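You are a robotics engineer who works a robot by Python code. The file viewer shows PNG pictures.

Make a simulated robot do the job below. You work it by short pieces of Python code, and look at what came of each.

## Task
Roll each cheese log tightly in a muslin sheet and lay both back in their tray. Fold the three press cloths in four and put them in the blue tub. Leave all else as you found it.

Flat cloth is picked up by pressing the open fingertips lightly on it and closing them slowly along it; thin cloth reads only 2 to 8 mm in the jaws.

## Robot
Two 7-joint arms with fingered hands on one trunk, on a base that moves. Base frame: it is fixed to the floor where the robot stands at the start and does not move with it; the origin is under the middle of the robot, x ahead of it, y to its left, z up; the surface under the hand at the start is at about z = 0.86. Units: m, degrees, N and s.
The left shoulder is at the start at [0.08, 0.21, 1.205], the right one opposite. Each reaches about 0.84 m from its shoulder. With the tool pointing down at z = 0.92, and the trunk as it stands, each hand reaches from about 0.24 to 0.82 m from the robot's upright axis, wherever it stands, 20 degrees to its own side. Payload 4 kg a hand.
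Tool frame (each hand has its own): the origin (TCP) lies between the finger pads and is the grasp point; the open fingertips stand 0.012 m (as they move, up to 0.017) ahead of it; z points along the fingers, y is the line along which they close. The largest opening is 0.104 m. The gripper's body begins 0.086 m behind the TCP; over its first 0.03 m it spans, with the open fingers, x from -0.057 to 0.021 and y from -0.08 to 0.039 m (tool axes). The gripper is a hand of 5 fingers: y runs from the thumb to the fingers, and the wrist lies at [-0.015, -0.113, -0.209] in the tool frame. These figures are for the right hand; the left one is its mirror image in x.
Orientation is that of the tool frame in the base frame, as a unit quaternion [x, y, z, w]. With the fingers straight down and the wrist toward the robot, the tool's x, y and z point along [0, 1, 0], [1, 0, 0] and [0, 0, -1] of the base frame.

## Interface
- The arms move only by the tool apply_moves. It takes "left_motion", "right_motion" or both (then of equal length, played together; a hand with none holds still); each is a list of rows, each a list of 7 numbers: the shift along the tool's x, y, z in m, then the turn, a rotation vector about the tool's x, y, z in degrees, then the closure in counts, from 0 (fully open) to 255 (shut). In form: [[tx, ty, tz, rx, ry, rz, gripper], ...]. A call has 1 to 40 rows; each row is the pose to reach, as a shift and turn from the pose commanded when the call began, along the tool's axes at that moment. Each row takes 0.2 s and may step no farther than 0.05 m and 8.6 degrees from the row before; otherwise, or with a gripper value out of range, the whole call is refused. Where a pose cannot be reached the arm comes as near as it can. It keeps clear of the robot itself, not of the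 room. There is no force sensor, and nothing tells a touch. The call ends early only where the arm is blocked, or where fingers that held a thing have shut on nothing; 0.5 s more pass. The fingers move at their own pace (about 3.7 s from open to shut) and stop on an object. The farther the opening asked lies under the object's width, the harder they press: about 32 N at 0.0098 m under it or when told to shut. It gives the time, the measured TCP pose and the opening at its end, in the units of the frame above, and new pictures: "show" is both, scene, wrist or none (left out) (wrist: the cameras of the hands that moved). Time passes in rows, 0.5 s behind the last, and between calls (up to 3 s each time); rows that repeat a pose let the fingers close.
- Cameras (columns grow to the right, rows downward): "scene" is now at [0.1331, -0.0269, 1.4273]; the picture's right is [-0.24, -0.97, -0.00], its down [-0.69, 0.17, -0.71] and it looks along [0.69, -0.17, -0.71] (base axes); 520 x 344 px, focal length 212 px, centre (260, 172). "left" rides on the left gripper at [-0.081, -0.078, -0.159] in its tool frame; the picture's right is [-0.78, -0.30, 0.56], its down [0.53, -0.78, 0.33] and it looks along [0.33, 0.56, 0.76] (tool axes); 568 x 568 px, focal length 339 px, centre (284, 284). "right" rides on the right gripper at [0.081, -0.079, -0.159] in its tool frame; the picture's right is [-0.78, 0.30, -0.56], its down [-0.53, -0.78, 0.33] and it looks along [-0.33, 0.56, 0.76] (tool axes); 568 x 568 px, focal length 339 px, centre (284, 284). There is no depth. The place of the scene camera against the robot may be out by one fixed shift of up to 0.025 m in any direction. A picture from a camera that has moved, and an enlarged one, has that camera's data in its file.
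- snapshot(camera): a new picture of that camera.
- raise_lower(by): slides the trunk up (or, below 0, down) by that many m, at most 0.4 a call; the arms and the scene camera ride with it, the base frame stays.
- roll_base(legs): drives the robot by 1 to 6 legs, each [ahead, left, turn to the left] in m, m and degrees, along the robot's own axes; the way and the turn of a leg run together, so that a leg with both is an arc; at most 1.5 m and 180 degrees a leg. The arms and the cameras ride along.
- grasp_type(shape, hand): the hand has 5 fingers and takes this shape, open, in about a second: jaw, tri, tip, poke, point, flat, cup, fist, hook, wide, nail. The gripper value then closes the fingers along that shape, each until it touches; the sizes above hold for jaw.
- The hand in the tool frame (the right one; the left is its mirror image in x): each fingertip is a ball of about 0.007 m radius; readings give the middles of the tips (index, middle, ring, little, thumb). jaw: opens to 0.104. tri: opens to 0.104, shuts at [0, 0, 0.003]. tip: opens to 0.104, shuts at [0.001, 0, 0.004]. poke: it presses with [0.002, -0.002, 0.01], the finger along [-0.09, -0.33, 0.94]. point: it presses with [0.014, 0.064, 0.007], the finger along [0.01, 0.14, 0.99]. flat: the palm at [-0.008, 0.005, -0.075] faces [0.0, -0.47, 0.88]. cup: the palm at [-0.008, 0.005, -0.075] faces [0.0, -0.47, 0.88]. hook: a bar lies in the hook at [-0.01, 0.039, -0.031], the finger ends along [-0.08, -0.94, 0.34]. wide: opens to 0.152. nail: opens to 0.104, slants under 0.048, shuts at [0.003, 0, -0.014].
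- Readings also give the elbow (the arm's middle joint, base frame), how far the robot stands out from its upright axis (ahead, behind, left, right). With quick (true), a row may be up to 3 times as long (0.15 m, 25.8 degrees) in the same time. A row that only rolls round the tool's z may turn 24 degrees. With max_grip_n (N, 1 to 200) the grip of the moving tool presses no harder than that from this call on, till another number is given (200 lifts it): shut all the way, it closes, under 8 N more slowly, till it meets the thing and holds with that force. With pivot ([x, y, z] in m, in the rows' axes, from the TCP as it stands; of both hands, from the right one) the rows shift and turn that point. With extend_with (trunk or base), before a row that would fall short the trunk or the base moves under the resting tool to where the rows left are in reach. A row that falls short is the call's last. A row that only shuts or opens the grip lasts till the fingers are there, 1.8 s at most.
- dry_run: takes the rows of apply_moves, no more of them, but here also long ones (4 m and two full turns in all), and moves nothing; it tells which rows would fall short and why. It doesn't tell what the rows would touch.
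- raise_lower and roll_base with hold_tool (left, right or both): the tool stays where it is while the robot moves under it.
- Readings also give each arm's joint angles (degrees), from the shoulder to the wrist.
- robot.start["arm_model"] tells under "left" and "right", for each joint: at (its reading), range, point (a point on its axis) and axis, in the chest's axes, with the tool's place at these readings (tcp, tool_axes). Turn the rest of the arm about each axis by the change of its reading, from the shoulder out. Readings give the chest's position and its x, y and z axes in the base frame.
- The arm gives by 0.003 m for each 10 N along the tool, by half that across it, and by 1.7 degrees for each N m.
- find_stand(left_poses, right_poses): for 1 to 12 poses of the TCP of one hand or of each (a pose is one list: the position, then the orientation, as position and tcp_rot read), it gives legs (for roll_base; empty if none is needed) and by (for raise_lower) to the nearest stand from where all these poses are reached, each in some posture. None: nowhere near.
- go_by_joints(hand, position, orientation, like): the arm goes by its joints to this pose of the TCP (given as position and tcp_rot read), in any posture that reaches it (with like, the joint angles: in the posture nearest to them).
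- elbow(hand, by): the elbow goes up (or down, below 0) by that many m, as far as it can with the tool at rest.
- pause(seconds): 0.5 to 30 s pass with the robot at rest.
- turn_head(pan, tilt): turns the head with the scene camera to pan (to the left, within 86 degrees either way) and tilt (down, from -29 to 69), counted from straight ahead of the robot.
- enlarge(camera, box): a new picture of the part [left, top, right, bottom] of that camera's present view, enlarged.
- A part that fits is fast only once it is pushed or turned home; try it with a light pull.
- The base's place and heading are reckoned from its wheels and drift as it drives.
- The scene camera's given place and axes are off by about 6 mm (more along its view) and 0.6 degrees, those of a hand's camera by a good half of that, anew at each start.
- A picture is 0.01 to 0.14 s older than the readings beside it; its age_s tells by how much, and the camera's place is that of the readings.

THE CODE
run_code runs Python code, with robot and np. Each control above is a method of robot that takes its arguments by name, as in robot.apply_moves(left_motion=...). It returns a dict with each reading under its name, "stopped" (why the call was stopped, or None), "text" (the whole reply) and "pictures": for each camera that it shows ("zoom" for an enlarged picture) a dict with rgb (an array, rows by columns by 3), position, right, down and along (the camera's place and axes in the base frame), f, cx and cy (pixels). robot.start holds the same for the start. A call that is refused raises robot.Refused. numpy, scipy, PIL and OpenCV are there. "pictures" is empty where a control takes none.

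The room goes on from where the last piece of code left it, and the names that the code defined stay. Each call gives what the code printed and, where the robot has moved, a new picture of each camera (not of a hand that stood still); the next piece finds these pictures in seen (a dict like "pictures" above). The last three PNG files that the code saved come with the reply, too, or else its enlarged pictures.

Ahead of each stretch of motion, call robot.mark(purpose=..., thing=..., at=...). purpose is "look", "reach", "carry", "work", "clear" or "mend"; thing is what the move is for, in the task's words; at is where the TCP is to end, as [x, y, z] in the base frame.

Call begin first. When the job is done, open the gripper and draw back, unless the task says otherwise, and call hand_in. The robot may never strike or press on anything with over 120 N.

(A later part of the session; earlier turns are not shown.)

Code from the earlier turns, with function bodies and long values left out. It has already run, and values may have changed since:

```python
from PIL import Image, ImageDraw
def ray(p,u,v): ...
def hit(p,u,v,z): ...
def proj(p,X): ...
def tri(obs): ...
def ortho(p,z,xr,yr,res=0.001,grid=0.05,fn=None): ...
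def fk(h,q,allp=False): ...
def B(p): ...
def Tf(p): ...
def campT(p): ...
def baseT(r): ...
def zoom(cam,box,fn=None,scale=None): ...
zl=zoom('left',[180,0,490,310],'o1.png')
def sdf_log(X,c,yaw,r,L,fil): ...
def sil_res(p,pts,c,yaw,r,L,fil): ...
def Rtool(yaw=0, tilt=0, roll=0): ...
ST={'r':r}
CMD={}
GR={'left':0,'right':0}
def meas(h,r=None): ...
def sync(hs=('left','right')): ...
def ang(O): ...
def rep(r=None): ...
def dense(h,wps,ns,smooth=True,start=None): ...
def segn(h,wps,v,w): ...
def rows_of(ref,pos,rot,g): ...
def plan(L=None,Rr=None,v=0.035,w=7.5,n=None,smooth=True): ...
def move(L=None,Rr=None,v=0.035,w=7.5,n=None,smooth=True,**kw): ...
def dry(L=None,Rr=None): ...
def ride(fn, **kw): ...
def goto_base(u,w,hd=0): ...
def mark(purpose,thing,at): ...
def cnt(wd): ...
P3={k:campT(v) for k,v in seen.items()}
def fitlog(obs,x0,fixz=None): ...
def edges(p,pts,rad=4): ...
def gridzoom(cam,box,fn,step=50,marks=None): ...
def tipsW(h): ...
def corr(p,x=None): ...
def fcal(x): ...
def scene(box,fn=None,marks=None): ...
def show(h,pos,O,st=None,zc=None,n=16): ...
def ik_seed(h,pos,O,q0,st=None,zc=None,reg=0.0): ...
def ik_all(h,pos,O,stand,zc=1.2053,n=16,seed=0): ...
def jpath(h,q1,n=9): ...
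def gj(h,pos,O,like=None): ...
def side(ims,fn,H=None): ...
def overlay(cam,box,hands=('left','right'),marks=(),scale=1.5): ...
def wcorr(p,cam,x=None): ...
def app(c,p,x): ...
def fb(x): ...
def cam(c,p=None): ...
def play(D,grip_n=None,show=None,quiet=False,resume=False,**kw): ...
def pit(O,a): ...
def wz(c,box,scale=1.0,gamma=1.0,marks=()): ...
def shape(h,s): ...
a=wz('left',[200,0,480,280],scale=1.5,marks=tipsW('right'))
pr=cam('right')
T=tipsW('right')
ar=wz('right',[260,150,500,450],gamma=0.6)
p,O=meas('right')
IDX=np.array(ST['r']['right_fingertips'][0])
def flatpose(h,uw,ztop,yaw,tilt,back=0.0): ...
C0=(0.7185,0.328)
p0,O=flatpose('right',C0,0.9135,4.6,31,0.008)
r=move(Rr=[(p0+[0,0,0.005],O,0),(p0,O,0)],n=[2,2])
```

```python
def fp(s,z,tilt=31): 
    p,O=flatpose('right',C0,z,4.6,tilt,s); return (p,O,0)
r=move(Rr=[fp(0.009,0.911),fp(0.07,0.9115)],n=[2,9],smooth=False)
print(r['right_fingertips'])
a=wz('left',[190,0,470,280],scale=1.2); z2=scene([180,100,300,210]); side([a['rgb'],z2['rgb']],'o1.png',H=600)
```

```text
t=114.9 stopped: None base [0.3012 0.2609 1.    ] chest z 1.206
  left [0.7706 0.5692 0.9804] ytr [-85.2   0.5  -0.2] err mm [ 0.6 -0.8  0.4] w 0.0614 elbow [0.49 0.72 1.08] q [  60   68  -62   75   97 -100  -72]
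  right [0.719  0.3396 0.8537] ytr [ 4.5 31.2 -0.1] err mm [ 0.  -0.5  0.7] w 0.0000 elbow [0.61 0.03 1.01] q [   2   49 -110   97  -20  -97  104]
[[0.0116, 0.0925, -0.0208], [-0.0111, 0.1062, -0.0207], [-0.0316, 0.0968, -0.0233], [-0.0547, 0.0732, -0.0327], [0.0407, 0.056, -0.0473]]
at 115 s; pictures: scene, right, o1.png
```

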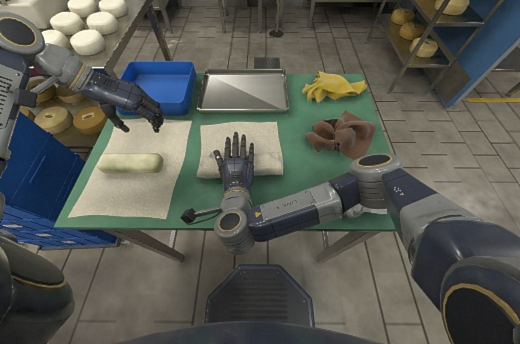

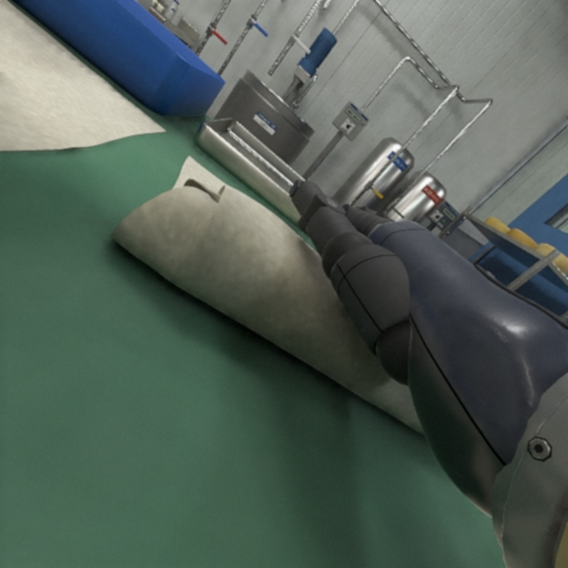

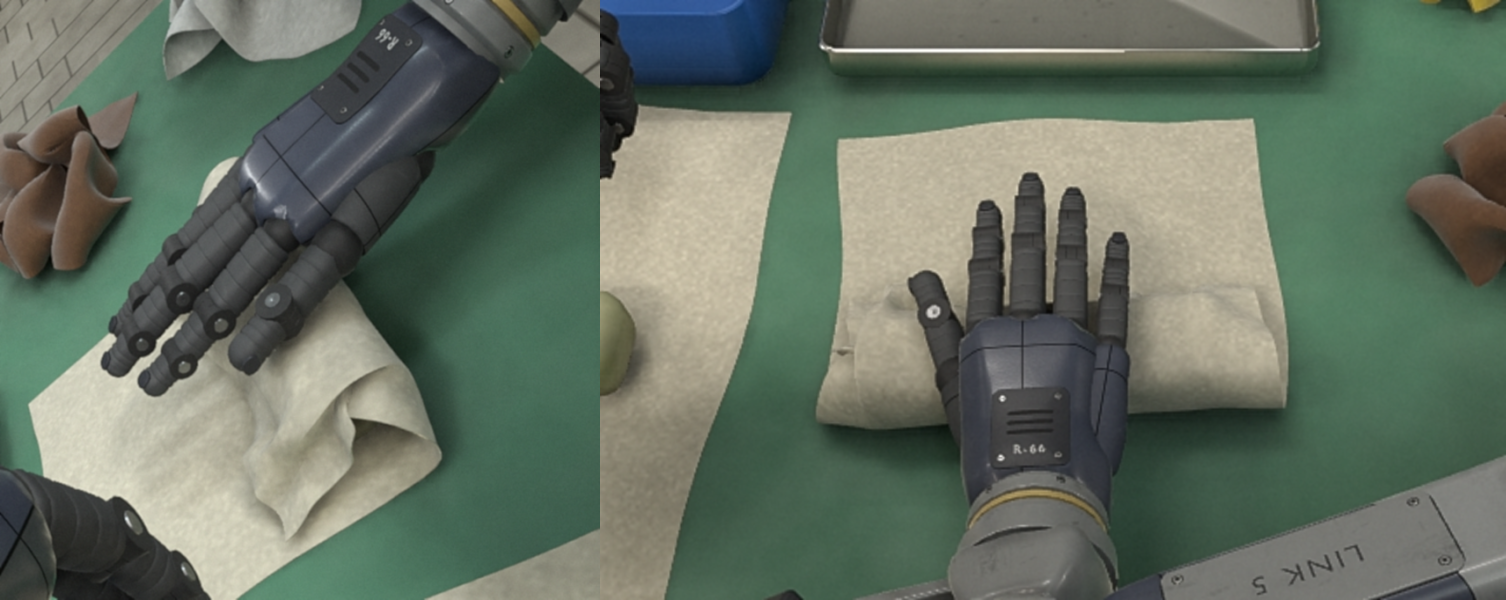

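```python
r=move(Rr=[fp(0.071,0.9085),fp(0.12,0.9085)],n=[2,7],smooth=False)
print(r['right_fingertips'])
a=wz('left',[190,0,470,280],scale=1.2); z2=scene([180,100,300,210]); side([a['rgb'],z2['rgb']],'o1.png',H=600)
```

```text
t=117.1 stopped: None base [0.3012 0.2609 0.9   ] chest z 1.206
  left [0.7705 0.5692 0.9805] ytr [-85.2   0.5  -0.2] err mm [ 0.5 -0.8  0.5] w 0.0614 elbow [0.49 0.72 1.08] q [  60   68  -62   75   97 -100  -72]
  right [0.7688 0.3439 0.8512] ytr [ 4.6 31.2 -0.2] err mm [ 0.  -0.2  1.2] w 0.0000 elbow [0.62 0.02 1.02] q [   3   52 -106   90  -18  -89  103]
[[0.0116, 0.0925, -0.0208], [-0.0111, 0.1062, -0.0207], [-0.0316, 0.0968, -0.0233], [-0.0547, 0.0732, -0.0327], [0.0407, 0.056, -0.0473]]
at 117 s; pictures: scene, right, o1.png
```

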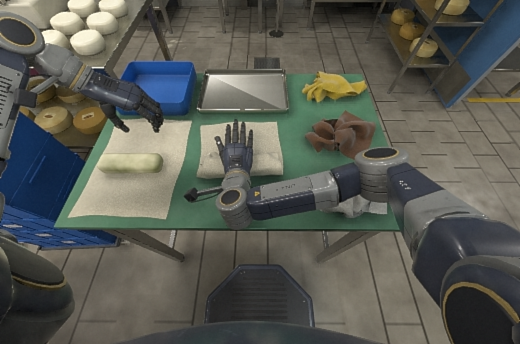

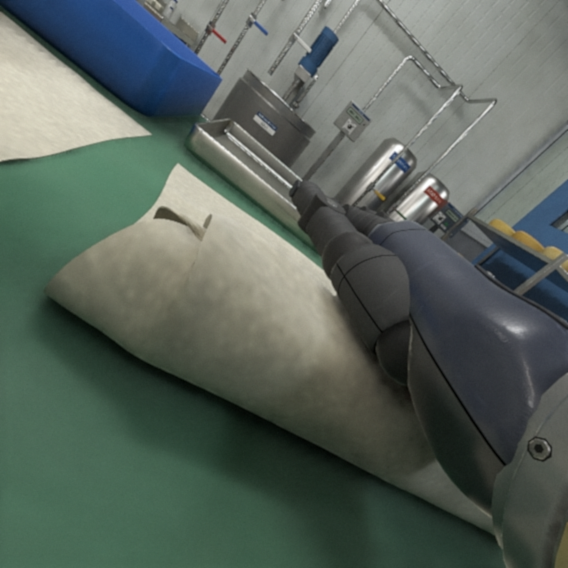

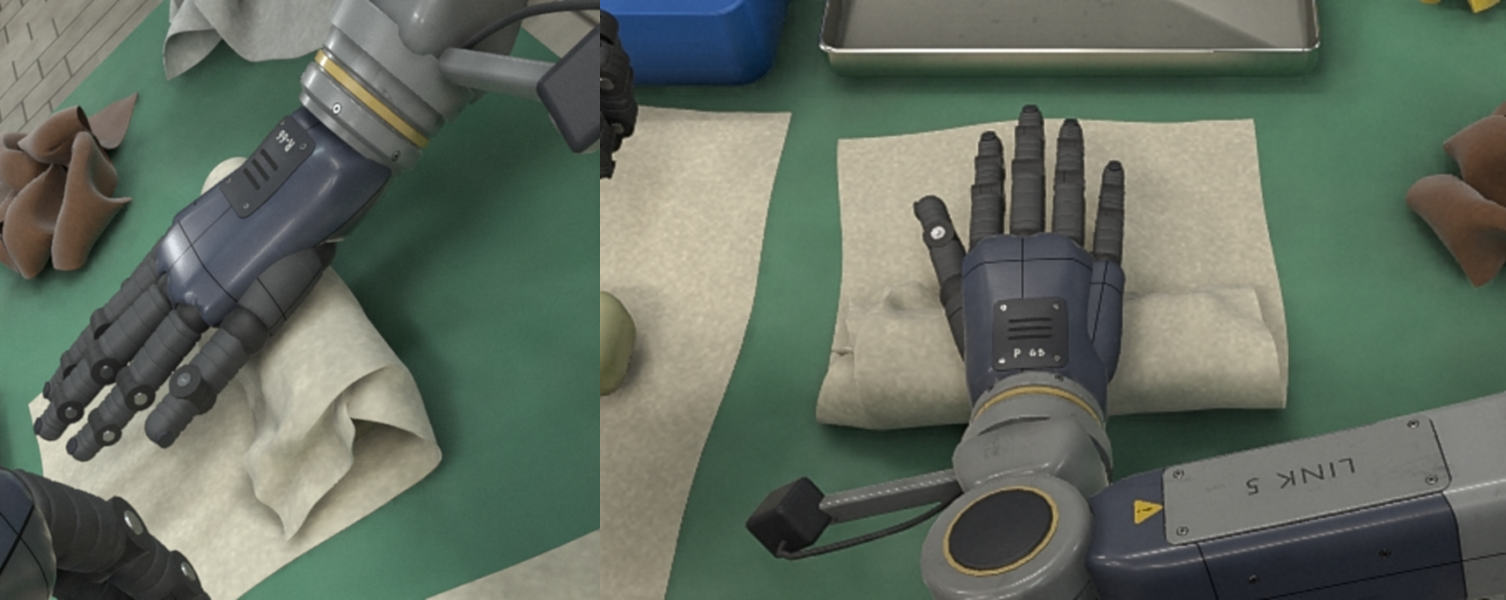

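```python
pr=cam('right'); print(pr['position'],np.array(tipsW('right')))
ar=wz('right',[130,150,470,490],scale=1.5,gamma=0.7); Image.fromarray(ar['rgb']).save('o1.png')
ax=np.array([-np.sin(np.radians(4.6)),np.cos(np.radians(4.6)),0])
def tang(p,uv):
    o,d=ray(p,*uv); n=np.cross(d,ax); n/=np.linalg.norm(n); return n,n@o
for uv in [(225,205),(270,230),(320,265),(180,375),(260,418),(350,465)]:
    n,c=tang(pr,uv); print(uv,n,'dist of (0.7185,.325,.888)',n@np.array([0.7185,0.325,0.888])-c)
for uv in [(300,227),(322,264),(350,320),(378,356),(395,380),(410,387)]:
    o,d=ray(pr,*uv); print(uv,[np.round(o+d*(w-o[1])/d[1],3)[[0,2]] for w in (0.394,0.381,0.366,0.351)])
```

```text
[0.6112 0.4159 0.9445] [[0.836  0.3611 0.9169]
 [0.8495 0.3394 0.924 ]
 [0.8418 0.3182 0.9214]
 [0.8187 0.2932 0.9172]
 [0.7888 0.3865 0.9206]]
(225, 205) [0.2976 0.0239 0.9544] dist of (0.7185,.325,.888) -0.024163621304105876
(270, 230) [0.2782 0.0224 0.9603] dist of (0.7185,.325,.888) -0.026429663102033096
(320, 265) [0.2715 0.0218 0.9622] dist of (0.7185,.325,.888) -0.027209608897894144
(180, 375) [0.6983 0.0562 0.7136] dist of (0.7185,.325,.888) 0.029521092047514186
(260, 418) [0.7016 0.0564 0.7103] dist of (0.7185,.325,.888) 0.030030740249225474
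(350, 465) [0.7033 0.0566 0.7086] dist of (0.7185,.325,.888) 0.030301603869006044
(300, 227) [array([0.715, 0.922]), array([0.777, 0.908]), array([0.849, 0.892]), array([0.92 , 0.876])]
(322, 264) [array([0.675, 0.927]), array([0.713, 0.917]), array([0.757, 0.906]), array([0.8  , 0.894])]
(350, 320) [array([0.65, 0.93]), array([0.674, 0.922]), array([0.701, 0.912]), array([0.728, 0.902])]
(378, 356) [array([0.641, 0.933]), array([0.658, 0.925]), array([0.678, 0.917]), array([0.698, 0.909])]
(395, 380) [array([0.636, 0.933]), array([0.651, 0.927]), array([0.668, 0.919]), array([0.685, 0.912])]
(410, 387) [array([0.634, 0.935]), array([0.648, 0.929]), array([0.664, 0.922]), array([0.68 , 0.915])]
at 117 s; pictures: o1.png
```

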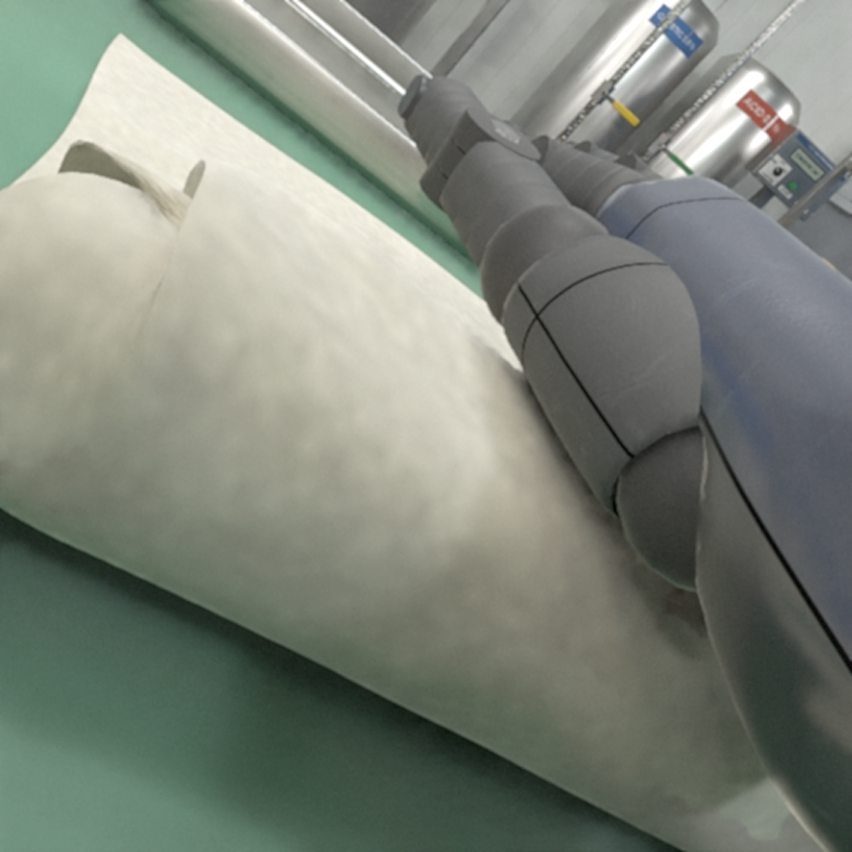

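```python
r=move(Rr=[fp(0.12,0.9045)],n=[2],smooth=False)
print(r['right_fingertips'])
r=move(Rr=[fp(0.145,0.9045)],n=[4],smooth=False)
a=wz('left',[190,0,470,280],scale=1.2); z2=scene([180,100,300,210]); side([a['rgb'],z2['rgb']],'o1.png',H=600)
```

```text
t=117.8 stopped: None base [0.3012 0.2609 1.    ] chest z 1.206
  left [0.7705 0.5692 0.9806] ytr [-85.2   0.5  -0.2] err mm [ 0.5 -0.8  0.6] w 0.0614 elbow [0.49 0.72 1.08] q [  60   68  -62   75   97 -100  -72]
  right [0.7686 0.3435 0.8463] ytr [ 4.6 31.2 -0.2] err mm [-0.2 -0.6  0.3] w 0.0000 elbow [0.62 0.02 1.02] q [   3   51 -107   90  -18  -88  103]
[[0.0116, 0.0925, -0.0208], [-0.0111, 0.1062, -0.0207], [-0.0316, 0.0968, -0.0233], [-0.0547, 0.0732, -0.0327], [0.0407, 0.056, -0.0473]]
t=119.1 stopped: None base [0.3012 0.2609 0.9   ] chest z 1.206
  left [0.7706 0.5692 0.9805] ytr [-85.2   0.5  -0.2] err mm [ 0.6 -0.8  0.5] w 0.0614 elbow [0.49 0.72 1.08] q [  60   68  -62   75   97 -100  -72]
  right [0.7933 0.3462 0.8467] ytr [ 4.6 31.2 -0.2] err mm [-0.4  0.1  0.7] w 0.0000 elbow [0.62 0.02 1.03] q [   3   53 -105   86  -16  -84  103]
at 119 s; pictures: scene, right, o1.png
```

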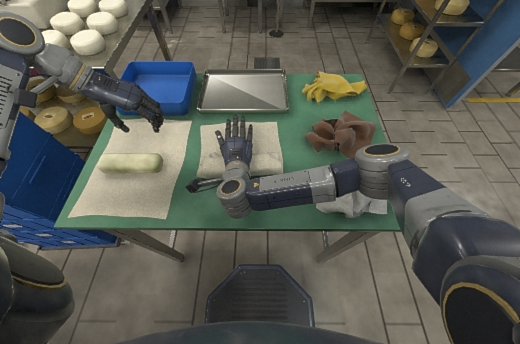

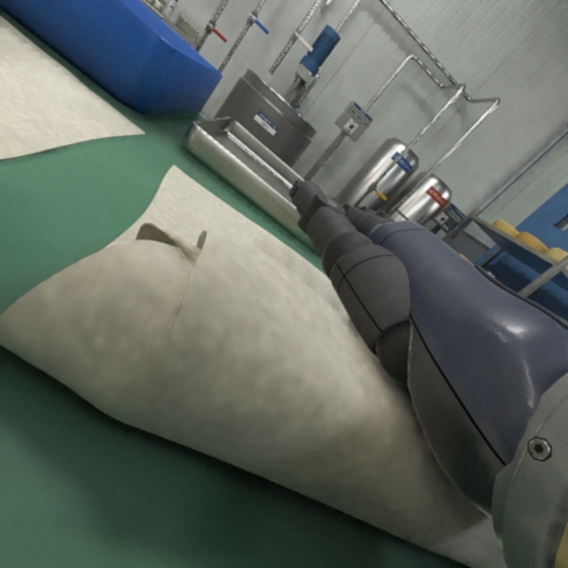

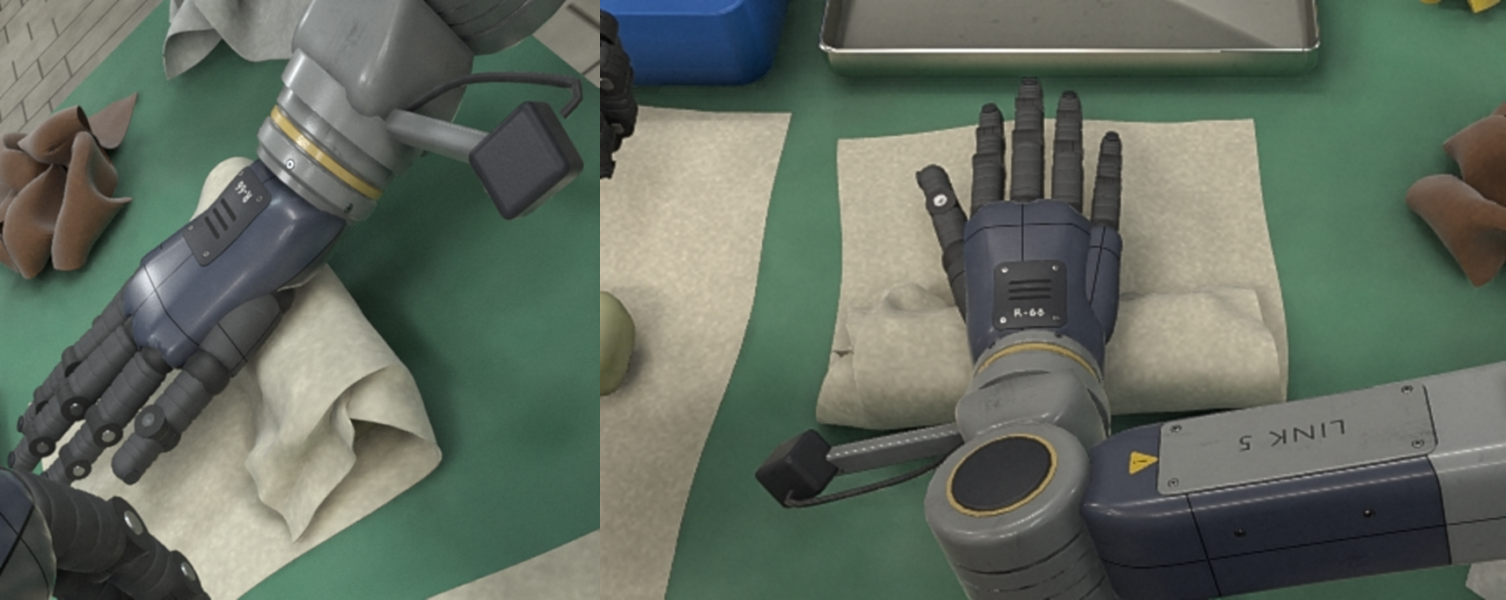

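```python
pl=wcorr(campT(robot.snapshot(camera='left')['pictures']['left']),'left')
poses=[((0.6644,0.3327,0.8687),(4.6,34.1,-0.2)),((0.719,0.3396,0.8537),(4.5,31.2,-0.1)),((0.7688,0.3439,0.8512),(4.6,31.2,-0.2)),((0.7933,0.3462,0.8467),(4.6,31.2,-0.2))]
obs={'iDIP':[(346,357),(183,366),(109,435),(78,470)],'iPIP':[(410,287),(221,325),(140,398),(108,436)],'mDIP':[(277,323),(142,343),(70,411),(40,444)],'mPIP':[(347,246),(180,297),(105,370),(74,409)],'thumbIP':[(506,236),(273,300),(183,380),(148,419)],'itip':[(299,383),(152,381),(81,447),(51,482)],'iMCP':[(517,128),(281,233),(181,318),(143,358)]}
for k,o in obs.items():
    ob=[]
    for i,((p,e),(x,y)) in enumerate(zip(poses,o)):
        O=Rtool(*e); q=dict(pl); q['position']=O.T@(pl['position']-np.array(p))
        for kk in ('right','down','along'): q[kk]=O.T@pl[kk]
        ob.append((q,)+((200+x*280/852,y*280/852) if i==0 else (190+x*280/600,y*280/600)))
    X,res=tri(ob); print(k,X,'at tilt 36: ahead, left, up',Rtool(0,36)@(X-IDX),np.abs(res).max())
print('palm',Rtool(0,36)@(np.array([-0.008,0.005,-0.075])-IDX)); print([Rtool(0,36)@(np.array(t)-IDX) for t in ST['r']['right_fingertips']])
```

```text
iDIP [ 0.0183  0.0802 -0.0297] at tilt 36: ahead, left, up [-0.0152  0.0067 -0.0001] 0.4
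iPIP [ 0.0192  0.0617 -0.0474] at tilt 36: ahead, left, up [-0.0405  0.0076  0.0034] 0.6
mDIP [-0.004   0.0949 -0.0317] at tilt 36: ahead, left, up [-0.0044 -0.0156  0.0102] 0.7
mPIP [-0.002   0.0739 -0.0514] at tilt 36: ahead, left, up [-0.0331 -0.0136  0.0138] 0.7
thumbIP [ 0.0362  0.0434 -0.0655] at tilt 36: ahead, left, up [-0.066   0.0246  0.0073] 0.4
itip [ 0.0157  0.0949 -0.0236] at tilt 36: ahead, left, up [0.0003 0.0041 0.0037] 0.8
iMCP [ 0.0227  0.0379 -0.0862] at tilt 36: ahead, left, up [-0.0826  0.0111  0.0208] 3.0
palm [-0.1026 -0.0196 -0.0076]
[array([0., 0., 0.]), array([ 0.0111, -0.0227,  0.008 ]), array([ 0.002 , -0.0432,  0.0046]), array([-0.0226, -0.0663, -0.0017]), array([-0.0451,  0.0291, -0.    ])]
at 119 s; pictures: none, as the robot has not moved
```

```python
a=wz('left',[330,290,568,528],scale=1.2,gamma=1.5); z2=scene([85,135,175,195]); side([a['rgb'],z2['rgb']],'o1.png',H=682)
print(a['position'],a['rgb'].shape,z2['rgb'].shape)
```

```text
[0.6889 0.6372 1.1355] (682, 682, 3) (688, 1040, 3)
at 119 s; pictures: o1.png
```

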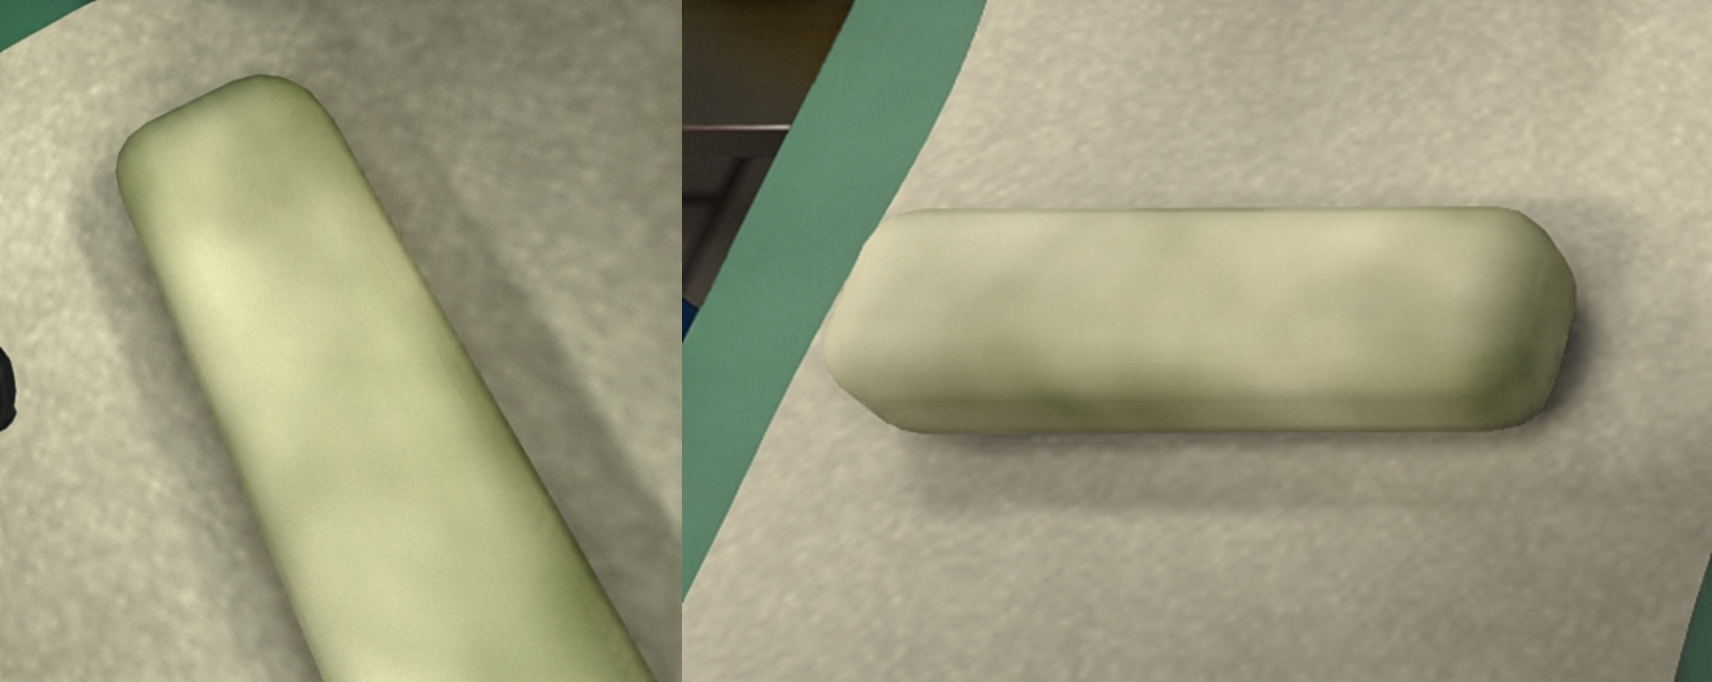

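```python
def plane(p,a_,b_):
    o,d1=ray(p,*a_); _,d2=ray(p,*b_); n=np.cross(d1,d2); n/=np.linalg.norm(n); n*=np.sign(n[0]); return n,n@o
C=np.array([0.728,0.625,0.887])
def tg(name,p,a_,b_):
    n,c=plane(p,a_,b_); print(name,'n',n,'angle %.0f'%np.degrees(np.arctan2(n[2],n[0])),'offset %.4f'%(c-n@C))
k=688/682
tg('left far',a,(165,310),(325,680)); tg('left near',a,(400,240),(650,680))
tg('scene far',z2,((950-682)*k,210*k),((1480-682)*k,207*k)); tg('scene near',z2,((950-682)*k,433*k),((1480-682)*k,430*k))
print('corner L',hit(z2,(825-682)*k,350*k,0.905))
# earlier views of the near log in the tray
C=np.array([1.0157,0.31,0.89])
zlc=wcorr(zl,'left'); tg('zl far',zlc,(160,284),(300,172)); tg('zl near',zlc,(230,339),(330,264))
p3=wcorr(P3['left'],'left'); tg('p3 far',p3,(380,473),(560,410))
C=np.array([1.121,0.378,0.89])
tg('zl far',zlc,(60,272),(175,166)); tg('zl near',zlc,(130,302),(180,260)); tg('p3 far',p3,(280,363),(400,293)); tg('p3 near',p3,(345,418),(430,373))
```

```text
left far n [0.9661 0.0424 0.2547] angle 15 offset 0.0260
left near n [0.9987 0.026  0.044 ] angle 3 offset -0.0278
scene far n [0.8185 0.0192 0.5743] angle 35 offset 0.0259
scene near n [0.8678 0.0197 0.4965] angle 30 offset -0.0293
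corner L [0.705  0.7046 0.905 ]
zl far n [ 0.5818 -0.0268  0.8129] angle 54 offset 0.0299
zl near n [ 0.6799 -0.0121  0.7332] angle 47 offset -0.0250
p3 far n [ 0.9329 -0.0335  0.3585] angle 21 offset 0.0322
zl far n [0.4877 0.0001 0.873 ] angle 61 offset 0.0261
zl near n [ 0.5727 -0.0068  0.8197] angle 55 offset -0.0253
p3 far n [ 0.7191 -0.0023  0.6949] angle 44 offset 0.0304
p3 near n [0.851  0.0348 0.524 ] angle 32 offset -0.0251
at 119 s; pictures: none, as the robot has not moved
```

```python
mark('mend','rest the flat fingers on the covered log',fp(0.014,0.907,35)[0])
r=move(Rr=[fp(0.135,0.918,32),fp(0.03,0.922,35),fp(0.014,0.912,35),fp(0.014,0.9075,35)],n=[2,4,2,2])
print(r['right_fingertips'])
r=move(Rr=[fp(0.014,0.9045,35)],n=[2])
print(r['right_fingertips'])
```

```text
t=121.4 stopped: None base [0.3012 0.2609 1.    ] chest z 1.206
  left [0.7705 0.5691 0.9806] ytr [-85.2   0.5  -0.2] err mm [ 0.5 -0.9  0.6] w 0.0614 elbow [0.49 0.72 1.08] q [  60   68  -62   75   97 -100  -72]
  right [0.6673 0.3353 0.8446] ytr [ 4.5 35.3 -0.1] err mm [-0.5 -0.7  0.2] w 0.0000 elbow [0.6  0.04 0.99] q [  -1   43 -115   98  -28 -106  108]
[[0.0116, 0.0925, -0.0208], [-0.0111, 0.1062, -0.0207], [-0.0316, 0.0968, -0.0233], [-0.0547, 0.0732, -0.0327], [0.0407, 0.056, -0.0473]]
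t=122.1 stopped: None base [0.3012 0.2609 1.    ] chest z 1.206
  left [0.7705 0.5692 0.9806] ytr [-85.2   0.5  -0.2] err mm [ 0.5 -0.8  0.6] w 0.0614 elbow [0.49 0.72 1.08] q [  60   68  -62   75   97 -100  -72]
  right [0.6678 0.3358 0.842 ] ytr [ 4.7 35.2 -0. ] err mm [-0.  -0.2  0.6] w 0.0000 elbow [0.6  0.04 0.99] q [  -1   43 -115   97  -28 -106  108]
[[0.0116, 0.0925, -0.0208], [-0.0111, 0.1062, -0.0207], [-0.0316, 0.0968, -0.0233], [-0.0547, 0.0732, -0.0327], [0.0407, 0.056, -0.0473]]
at 122 s; pictures: scene, right
```

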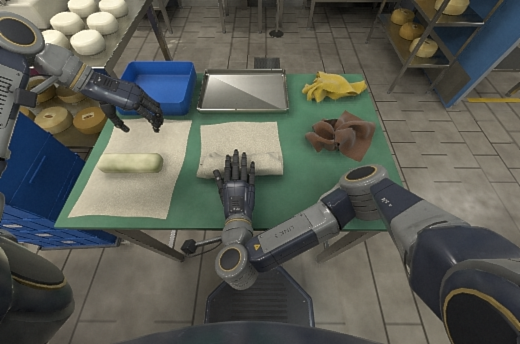

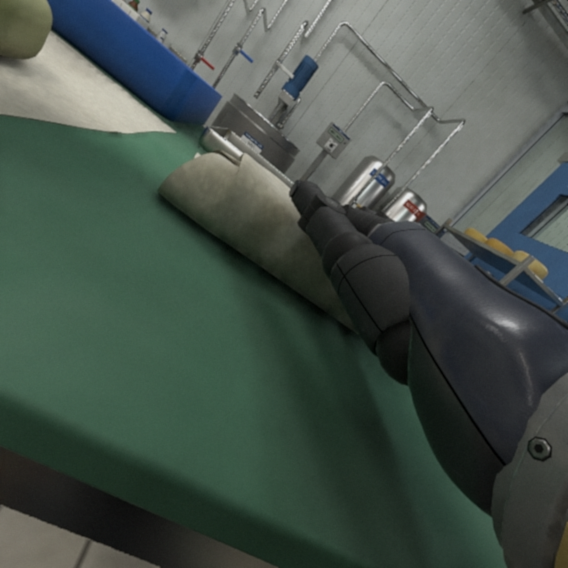

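```python
ar=wz('right',[150,110,370,330],scale=1.3,gamma=0.7,marks=tipsW('right')); al=wz('left',[260,60,400,200],scale=1.3,marks=tipsW('right')); a3=wz('right',[0,0,120,120],scale=1.0,gamma=0.7)
side([ar['rgb'],al['rgb'],a3['rgb']],'o1.png',H=600); print(ar['position'],np.array(tipsW('right')))
pr=cam('right')
for uv in [(243,155),(270,171),(290,187),(200,227),(280,281)]:
    n,c=tang(pr,uv); print(uv,n,'dist of (0.7185,.325,.888)',n@np.array([0.7185,0.325,0.888])-c)
```

```text
[0.5039 0.4069 0.9247] [[0.7302 0.3525 0.9123]
 [0.7433 0.3308 0.9202]
 [0.7358 0.3097 0.9169]
 [0.7131 0.2846 0.911 ]
 [0.6829 0.3779 0.9129]]
(243, 155) [0.0936 0.0075 0.9956] dist of (0.7185,.325,.888) -0.017045248614159347
(270, 171) [0.0806 0.0065 0.9967] dist of (0.7185,.325,.888) -0.01978442975380068
(290, 187) [0.0794 0.0064 0.9968] dist of (0.7185,.325,.888) -0.02003754302941696
(200, 227) [0.3184 0.0256 0.9476] dist of (0.7185,.325,.888) 0.031480493630970496
(280, 281) [0.3141 0.0253 0.9491] dist of (0.7185,.325,.888) 0.030537922776341153
at 122 s; pictures: o1.png
```

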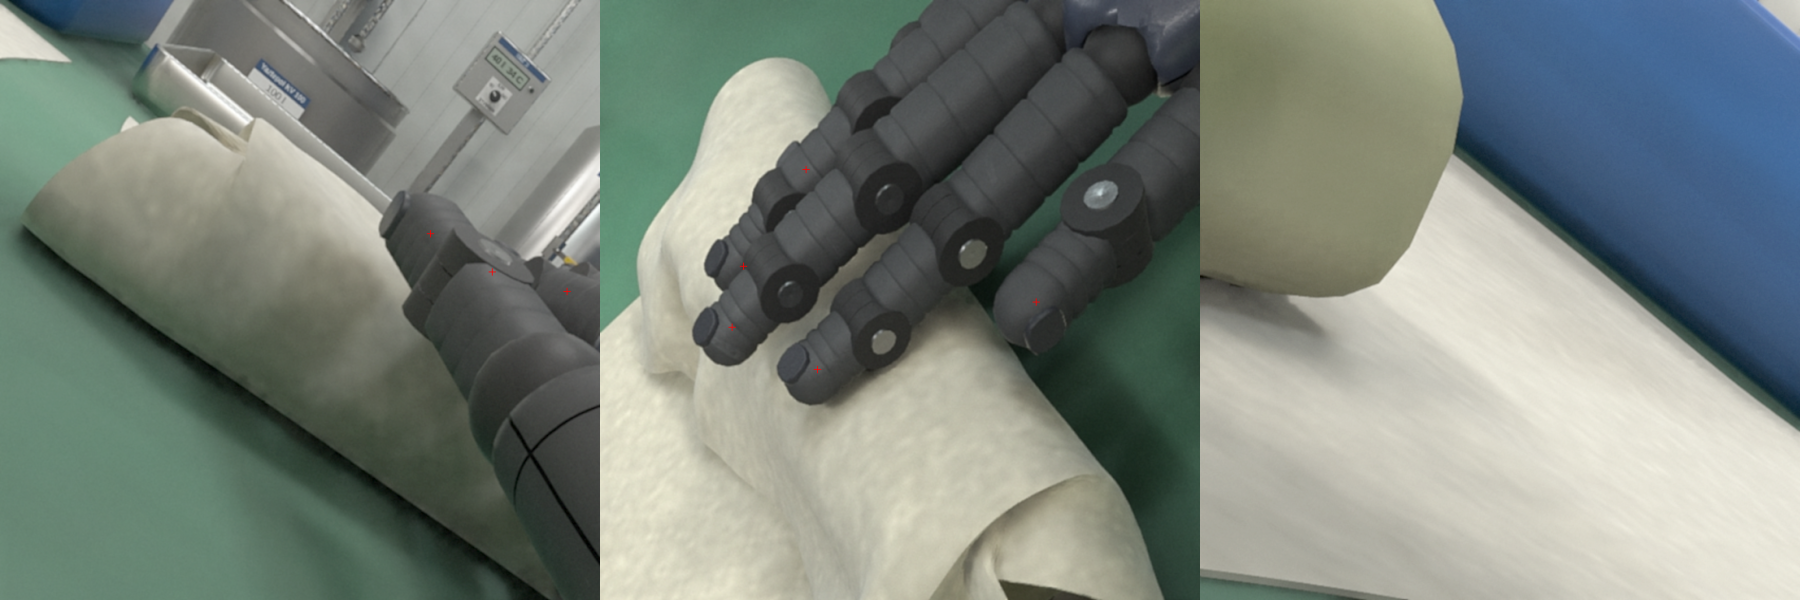

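```python
mark('work','roll the cheese log in the muslin sheet',fp(0.2,0.905,35)[0])
r=move(Rr=[fp(0.014,0.902,35)],n=[2])
r=move(Rr=[fp(0.024,0.9025,35),fp(0.044,0.9045,35)],n=[2,4],smooth=False)
print(r['right_fingertips'])
def rollview():
    global z2
    a=wz('left',[190,0,470,280],scale=1.2); z2=scene([180,100,300,210]); side([a['rgb'],z2['rgb']],'o1.png',H=560)
rollview()
```

```text
t=123.0 stopped: None base [0.3012 0.2609 1.    ] chest z 1.206
  left [0.7705 0.5692 0.9806] ytr [-85.2   0.5  -0.2] err mm [ 0.5 -0.8  0.6] w 0.0614 elbow [0.49 0.72 1.08] q [  60   68  -62   75   97 -100  -72]
  right [0.6676 0.3356 0.8393] ytr [ 4.7 35.2 -0. ] err mm [-0.3 -0.4  0.4] w 0.0000 elbow [0.59 0.04 0.99] q [  -1   43 -116   97  -28 -106  109]
t=124.7 stopped: None base [0.3012 0.2609 1.    ] chest z 1.206
  left [0.7705 0.569  0.9806] ytr [-85.2   0.5  -0.2] err mm [ 0.5 -1.   0.6] w 0.0614 elbow [0.49 0.72 1.08] q [  60   68  -62   75   97 -100  -72]
  right [0.6975 0.3379 0.8421] ytr [ 4.7 35.2 -0. ] err mm [-0.3 -0.5  0.7] w 0.0000 elbow [0.6  0.03 1.  ] q [   0   46 -114   95  -26 -101  108]
[[0.0108, 0.0928, -0.0207], [-0.0111, 0.1062, -0.0207], [-0.0316, 0.0968, -0.0233], [-0.0547, 0.0732, -0.0327], [0.0407, 0.056, -0.0473]]
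at 125 s; pictures: scene, right, o1.png
```

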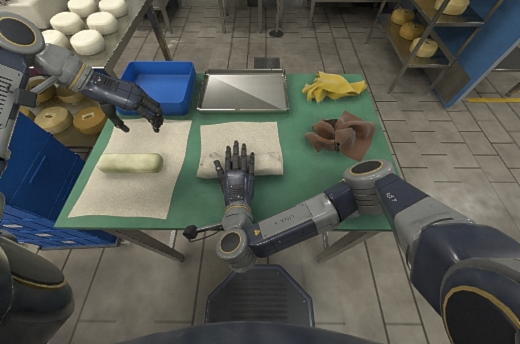

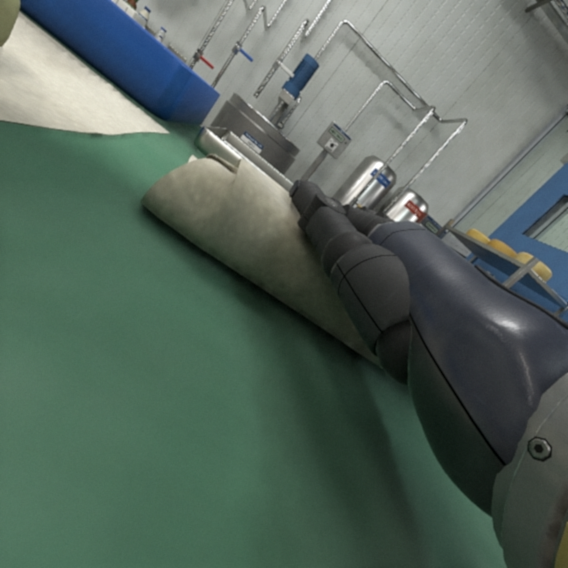

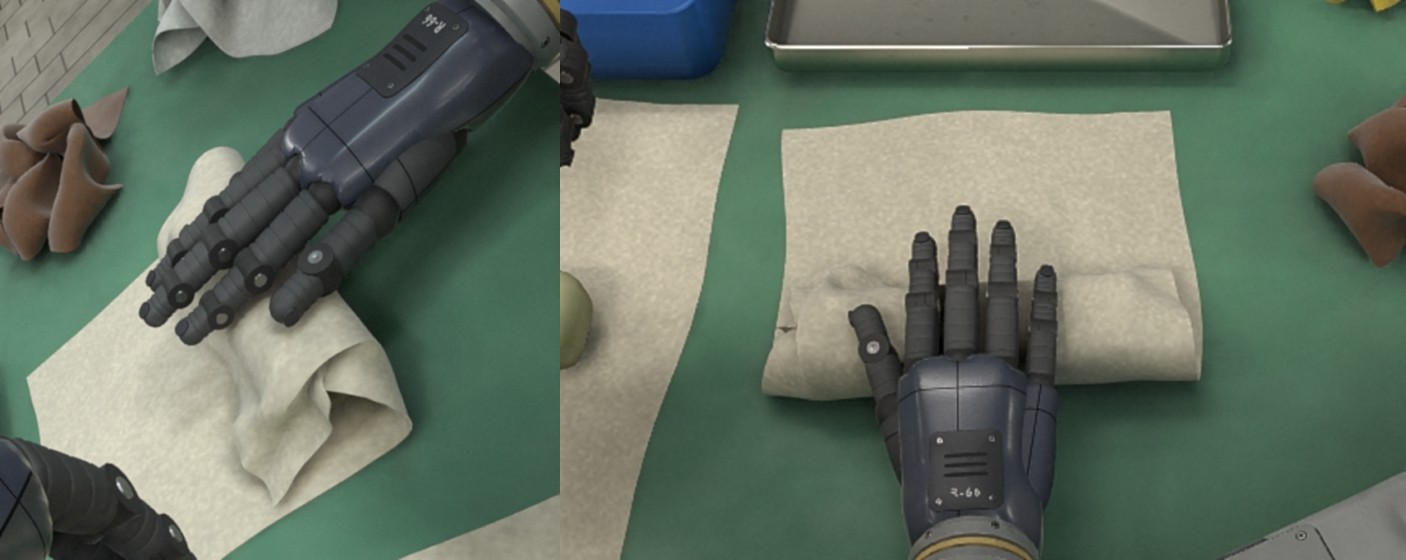

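```python
for z in (0.900,0.8975,0.895):
    r=move(Rr=[fp(0.044,z,35)],n=[1],quiet=True)
    p,O=meas('right'); e=(p-CMD['right'][0])*1000; print(z,np.round(e,1),np.round(ang(O),1),r['right_fingertips'])
    if e[2]>1.3: break
rollview()
```

```text
0.9 [-0.6 -0.4  2.1] [ 4.6 35.5  0. ] [[0.0108, 0.0928, -0.0207], [-0.0111, 0.1062, -0.0207], [-0.0316, 0.0968, -0.0233], [-0.0539, 0.0736, -0.0331], [0.0411, 0.057, -0.0469]]
at 125 s; pictures: scene, right, o1.png
```

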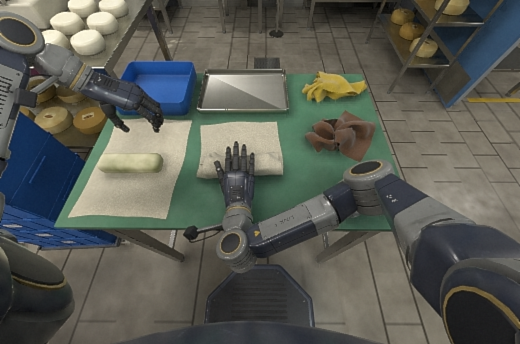

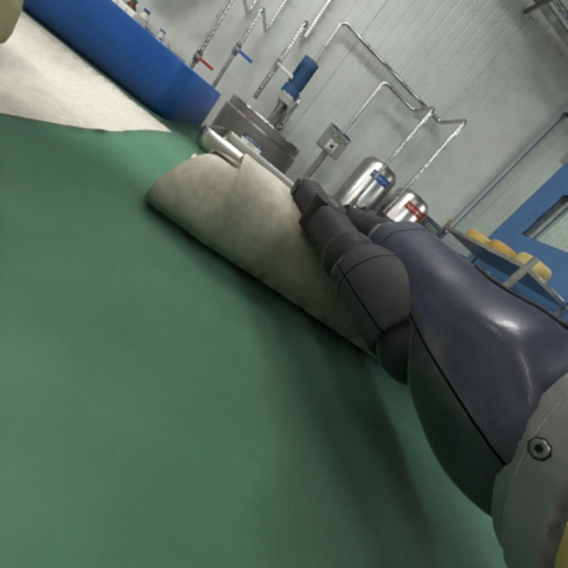

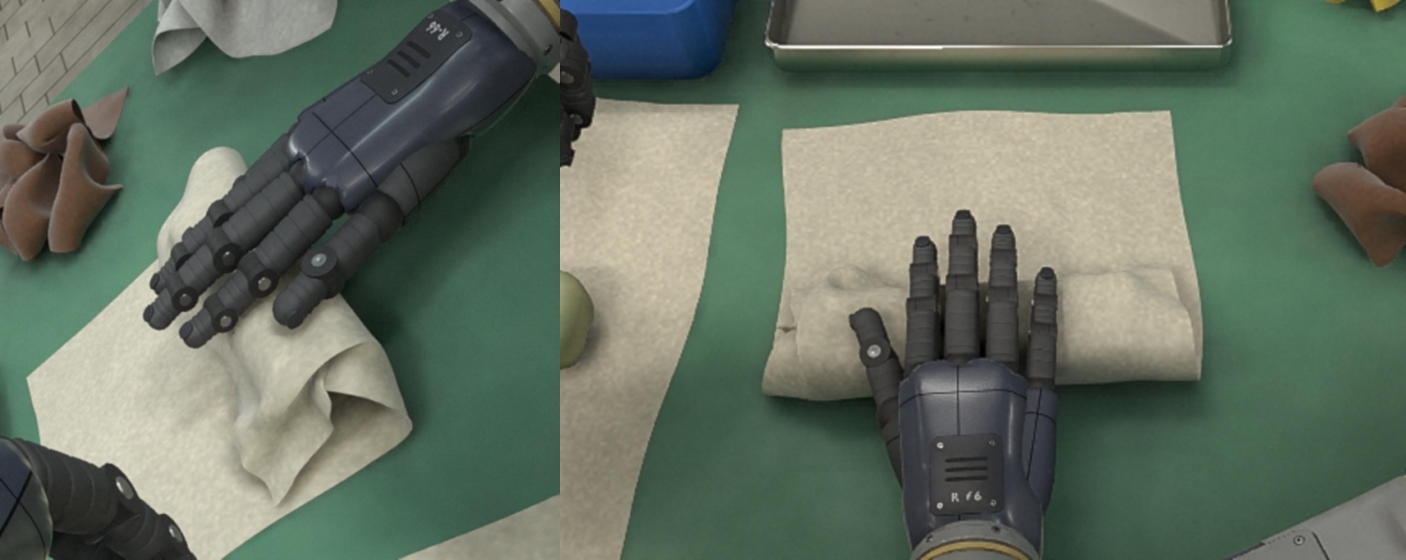

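```python
def probe(s,z,tilt=35,n=2):
    r=move(Rr=[fp(s,z,tilt)],n=[n],quiet=True,smooth=False)
    p,O=meas('right'); e=(p-CMD['right'][0])*1000; print(s,z,'err',np.round(e,1),np.round(ang(O),1)); return e
e=probe(0.054,0.9005)
z=0.9005+max(0,(e[2]-2.5)/1000)+0.001
e=probe(0.066,z)
rollview()
```

```text
0.054 0.9005 err [-0.6  0.2  1.6] [ 4.6 35.6  0.1]
0.066 0.9015 err [-1.1 -0.4  1.6] [ 4.7 35.4  0.1]
at 127 s; pictures: scene, right, o1.png
```

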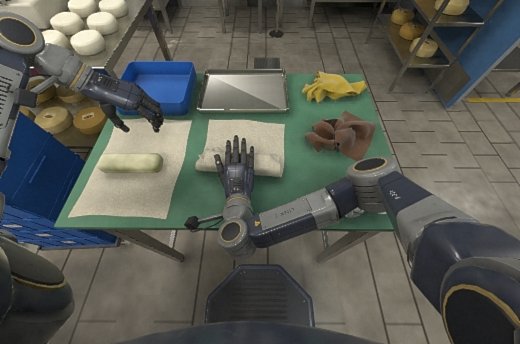

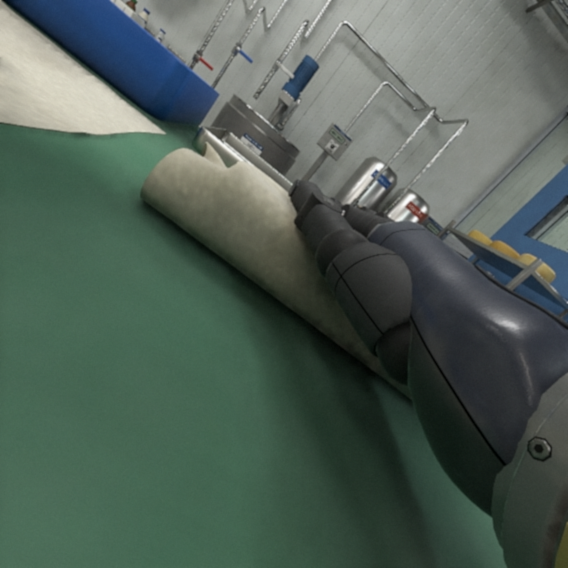

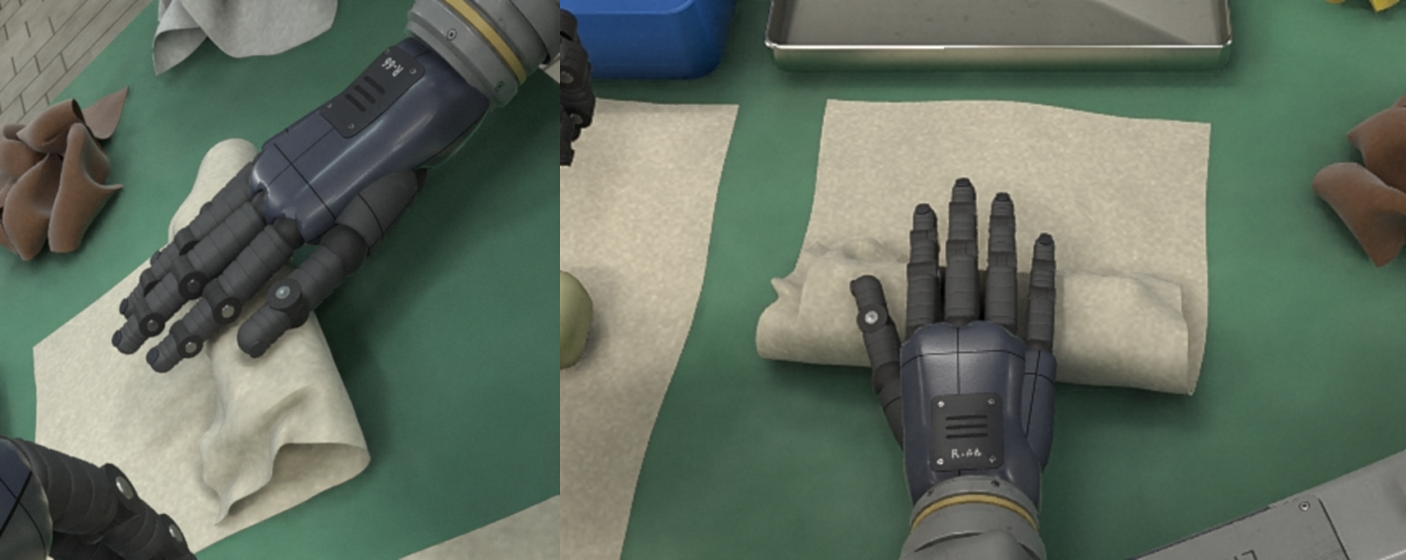

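```python
show('right',[0.63,0.34,0.888],Rtool(-4,3))
show('right',[0.63,0.34,0.93],Rtool(-4,3))
show('right',[0.87,0.32,0.885],Rtool(-4,3))
```

```text
right [0.63, 0.34, 0.888] 16
    [  -7.   50.  -87.  107.   11. -114.   99.] [0.61 0.06 1.01]
    [  -8.   67.  -99.  107.   30. -108.  116.] [0.66 0.08 1.09]
    [ -32.   20.  -40.  107.  -28. -109.   64.] [0.46 0.09 0.92]
    [  58.  -38. -104.  107.  -63.  -79.   35.] [0.27 0.19 0.97]
right [0.63, 0.34, 0.93] 16
    [  -8.   67.  -91.  109.   31. -115.  111.] [0.66 0.08 1.09]
    [  -9.   76.  -97.  109.   40. -110.  119.] [0.67 0.08 1.14]
    [ -48.   23.  -21.  109.  -33. -114.   55.] [0.45 0.12 0.92]
    [  60.  -48. -105.  109.  -70.  -78.   27.] [0.26 0.23 1.  ]
right [0.87, 0.32, 0.885] 16
    [  2.  65. -81.  72.  25. -79.  76.] [0.65 0.03 1.08]
    [ -2.  54. -62.  72.  10. -83.  65.] [0.62 0.05 1.02]
    [ -4.  51. -56.  72.   6. -83.  61.] [0.61 0.06 1.01]
    [-11.  45. -41.  72.  -3. -83.  54.] [0.58 0.08 0.98]
at 127 s; pictures: none, as the robot has not moved
```

```python
mark('mend','the covered cheese log, to tip it with the fingertips',[0.635,0.335,0.915])
r=move(Rr=[fp(0.064,0.925,34),([0.635,0.335,0.915],Rtool(-2,9),0)],n=[2,5])
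r=shape('right','jaw'); GR['right']=0
rollview()
```

```text
t=129.7 stopped: None base [0.3012 0.2609 0.9   ] chest z 1.206
  left [0.7704 0.5689 0.9807] ytr [-85.2   0.5  -0.2] err mm [ 0.4 -1.1  0.7] w 0.0614 elbow [0.49 0.72 1.08] q [  60   68  -62   75   97 -100  -72]
  right [0.6342 0.3345 0.9156] ytr [-1.9  9.  -0.1] err mm [-0.8 -0.5  0.6] w 0.0000 elbow [0.66 0.08 1.08] q [  -9   65  -97  111   23 -115  112]
[[0.0058, 0.0584, 0.003], [-0.0111, 0.0634, 0.0046], [-0.0284, 0.0628, -0.0008], [-0.0435, 0.0587, -0.021], [0.0079, -0.0547, 0.0031]] 0.1 None
at 131 s; pictures: scene, right, o1.png
```

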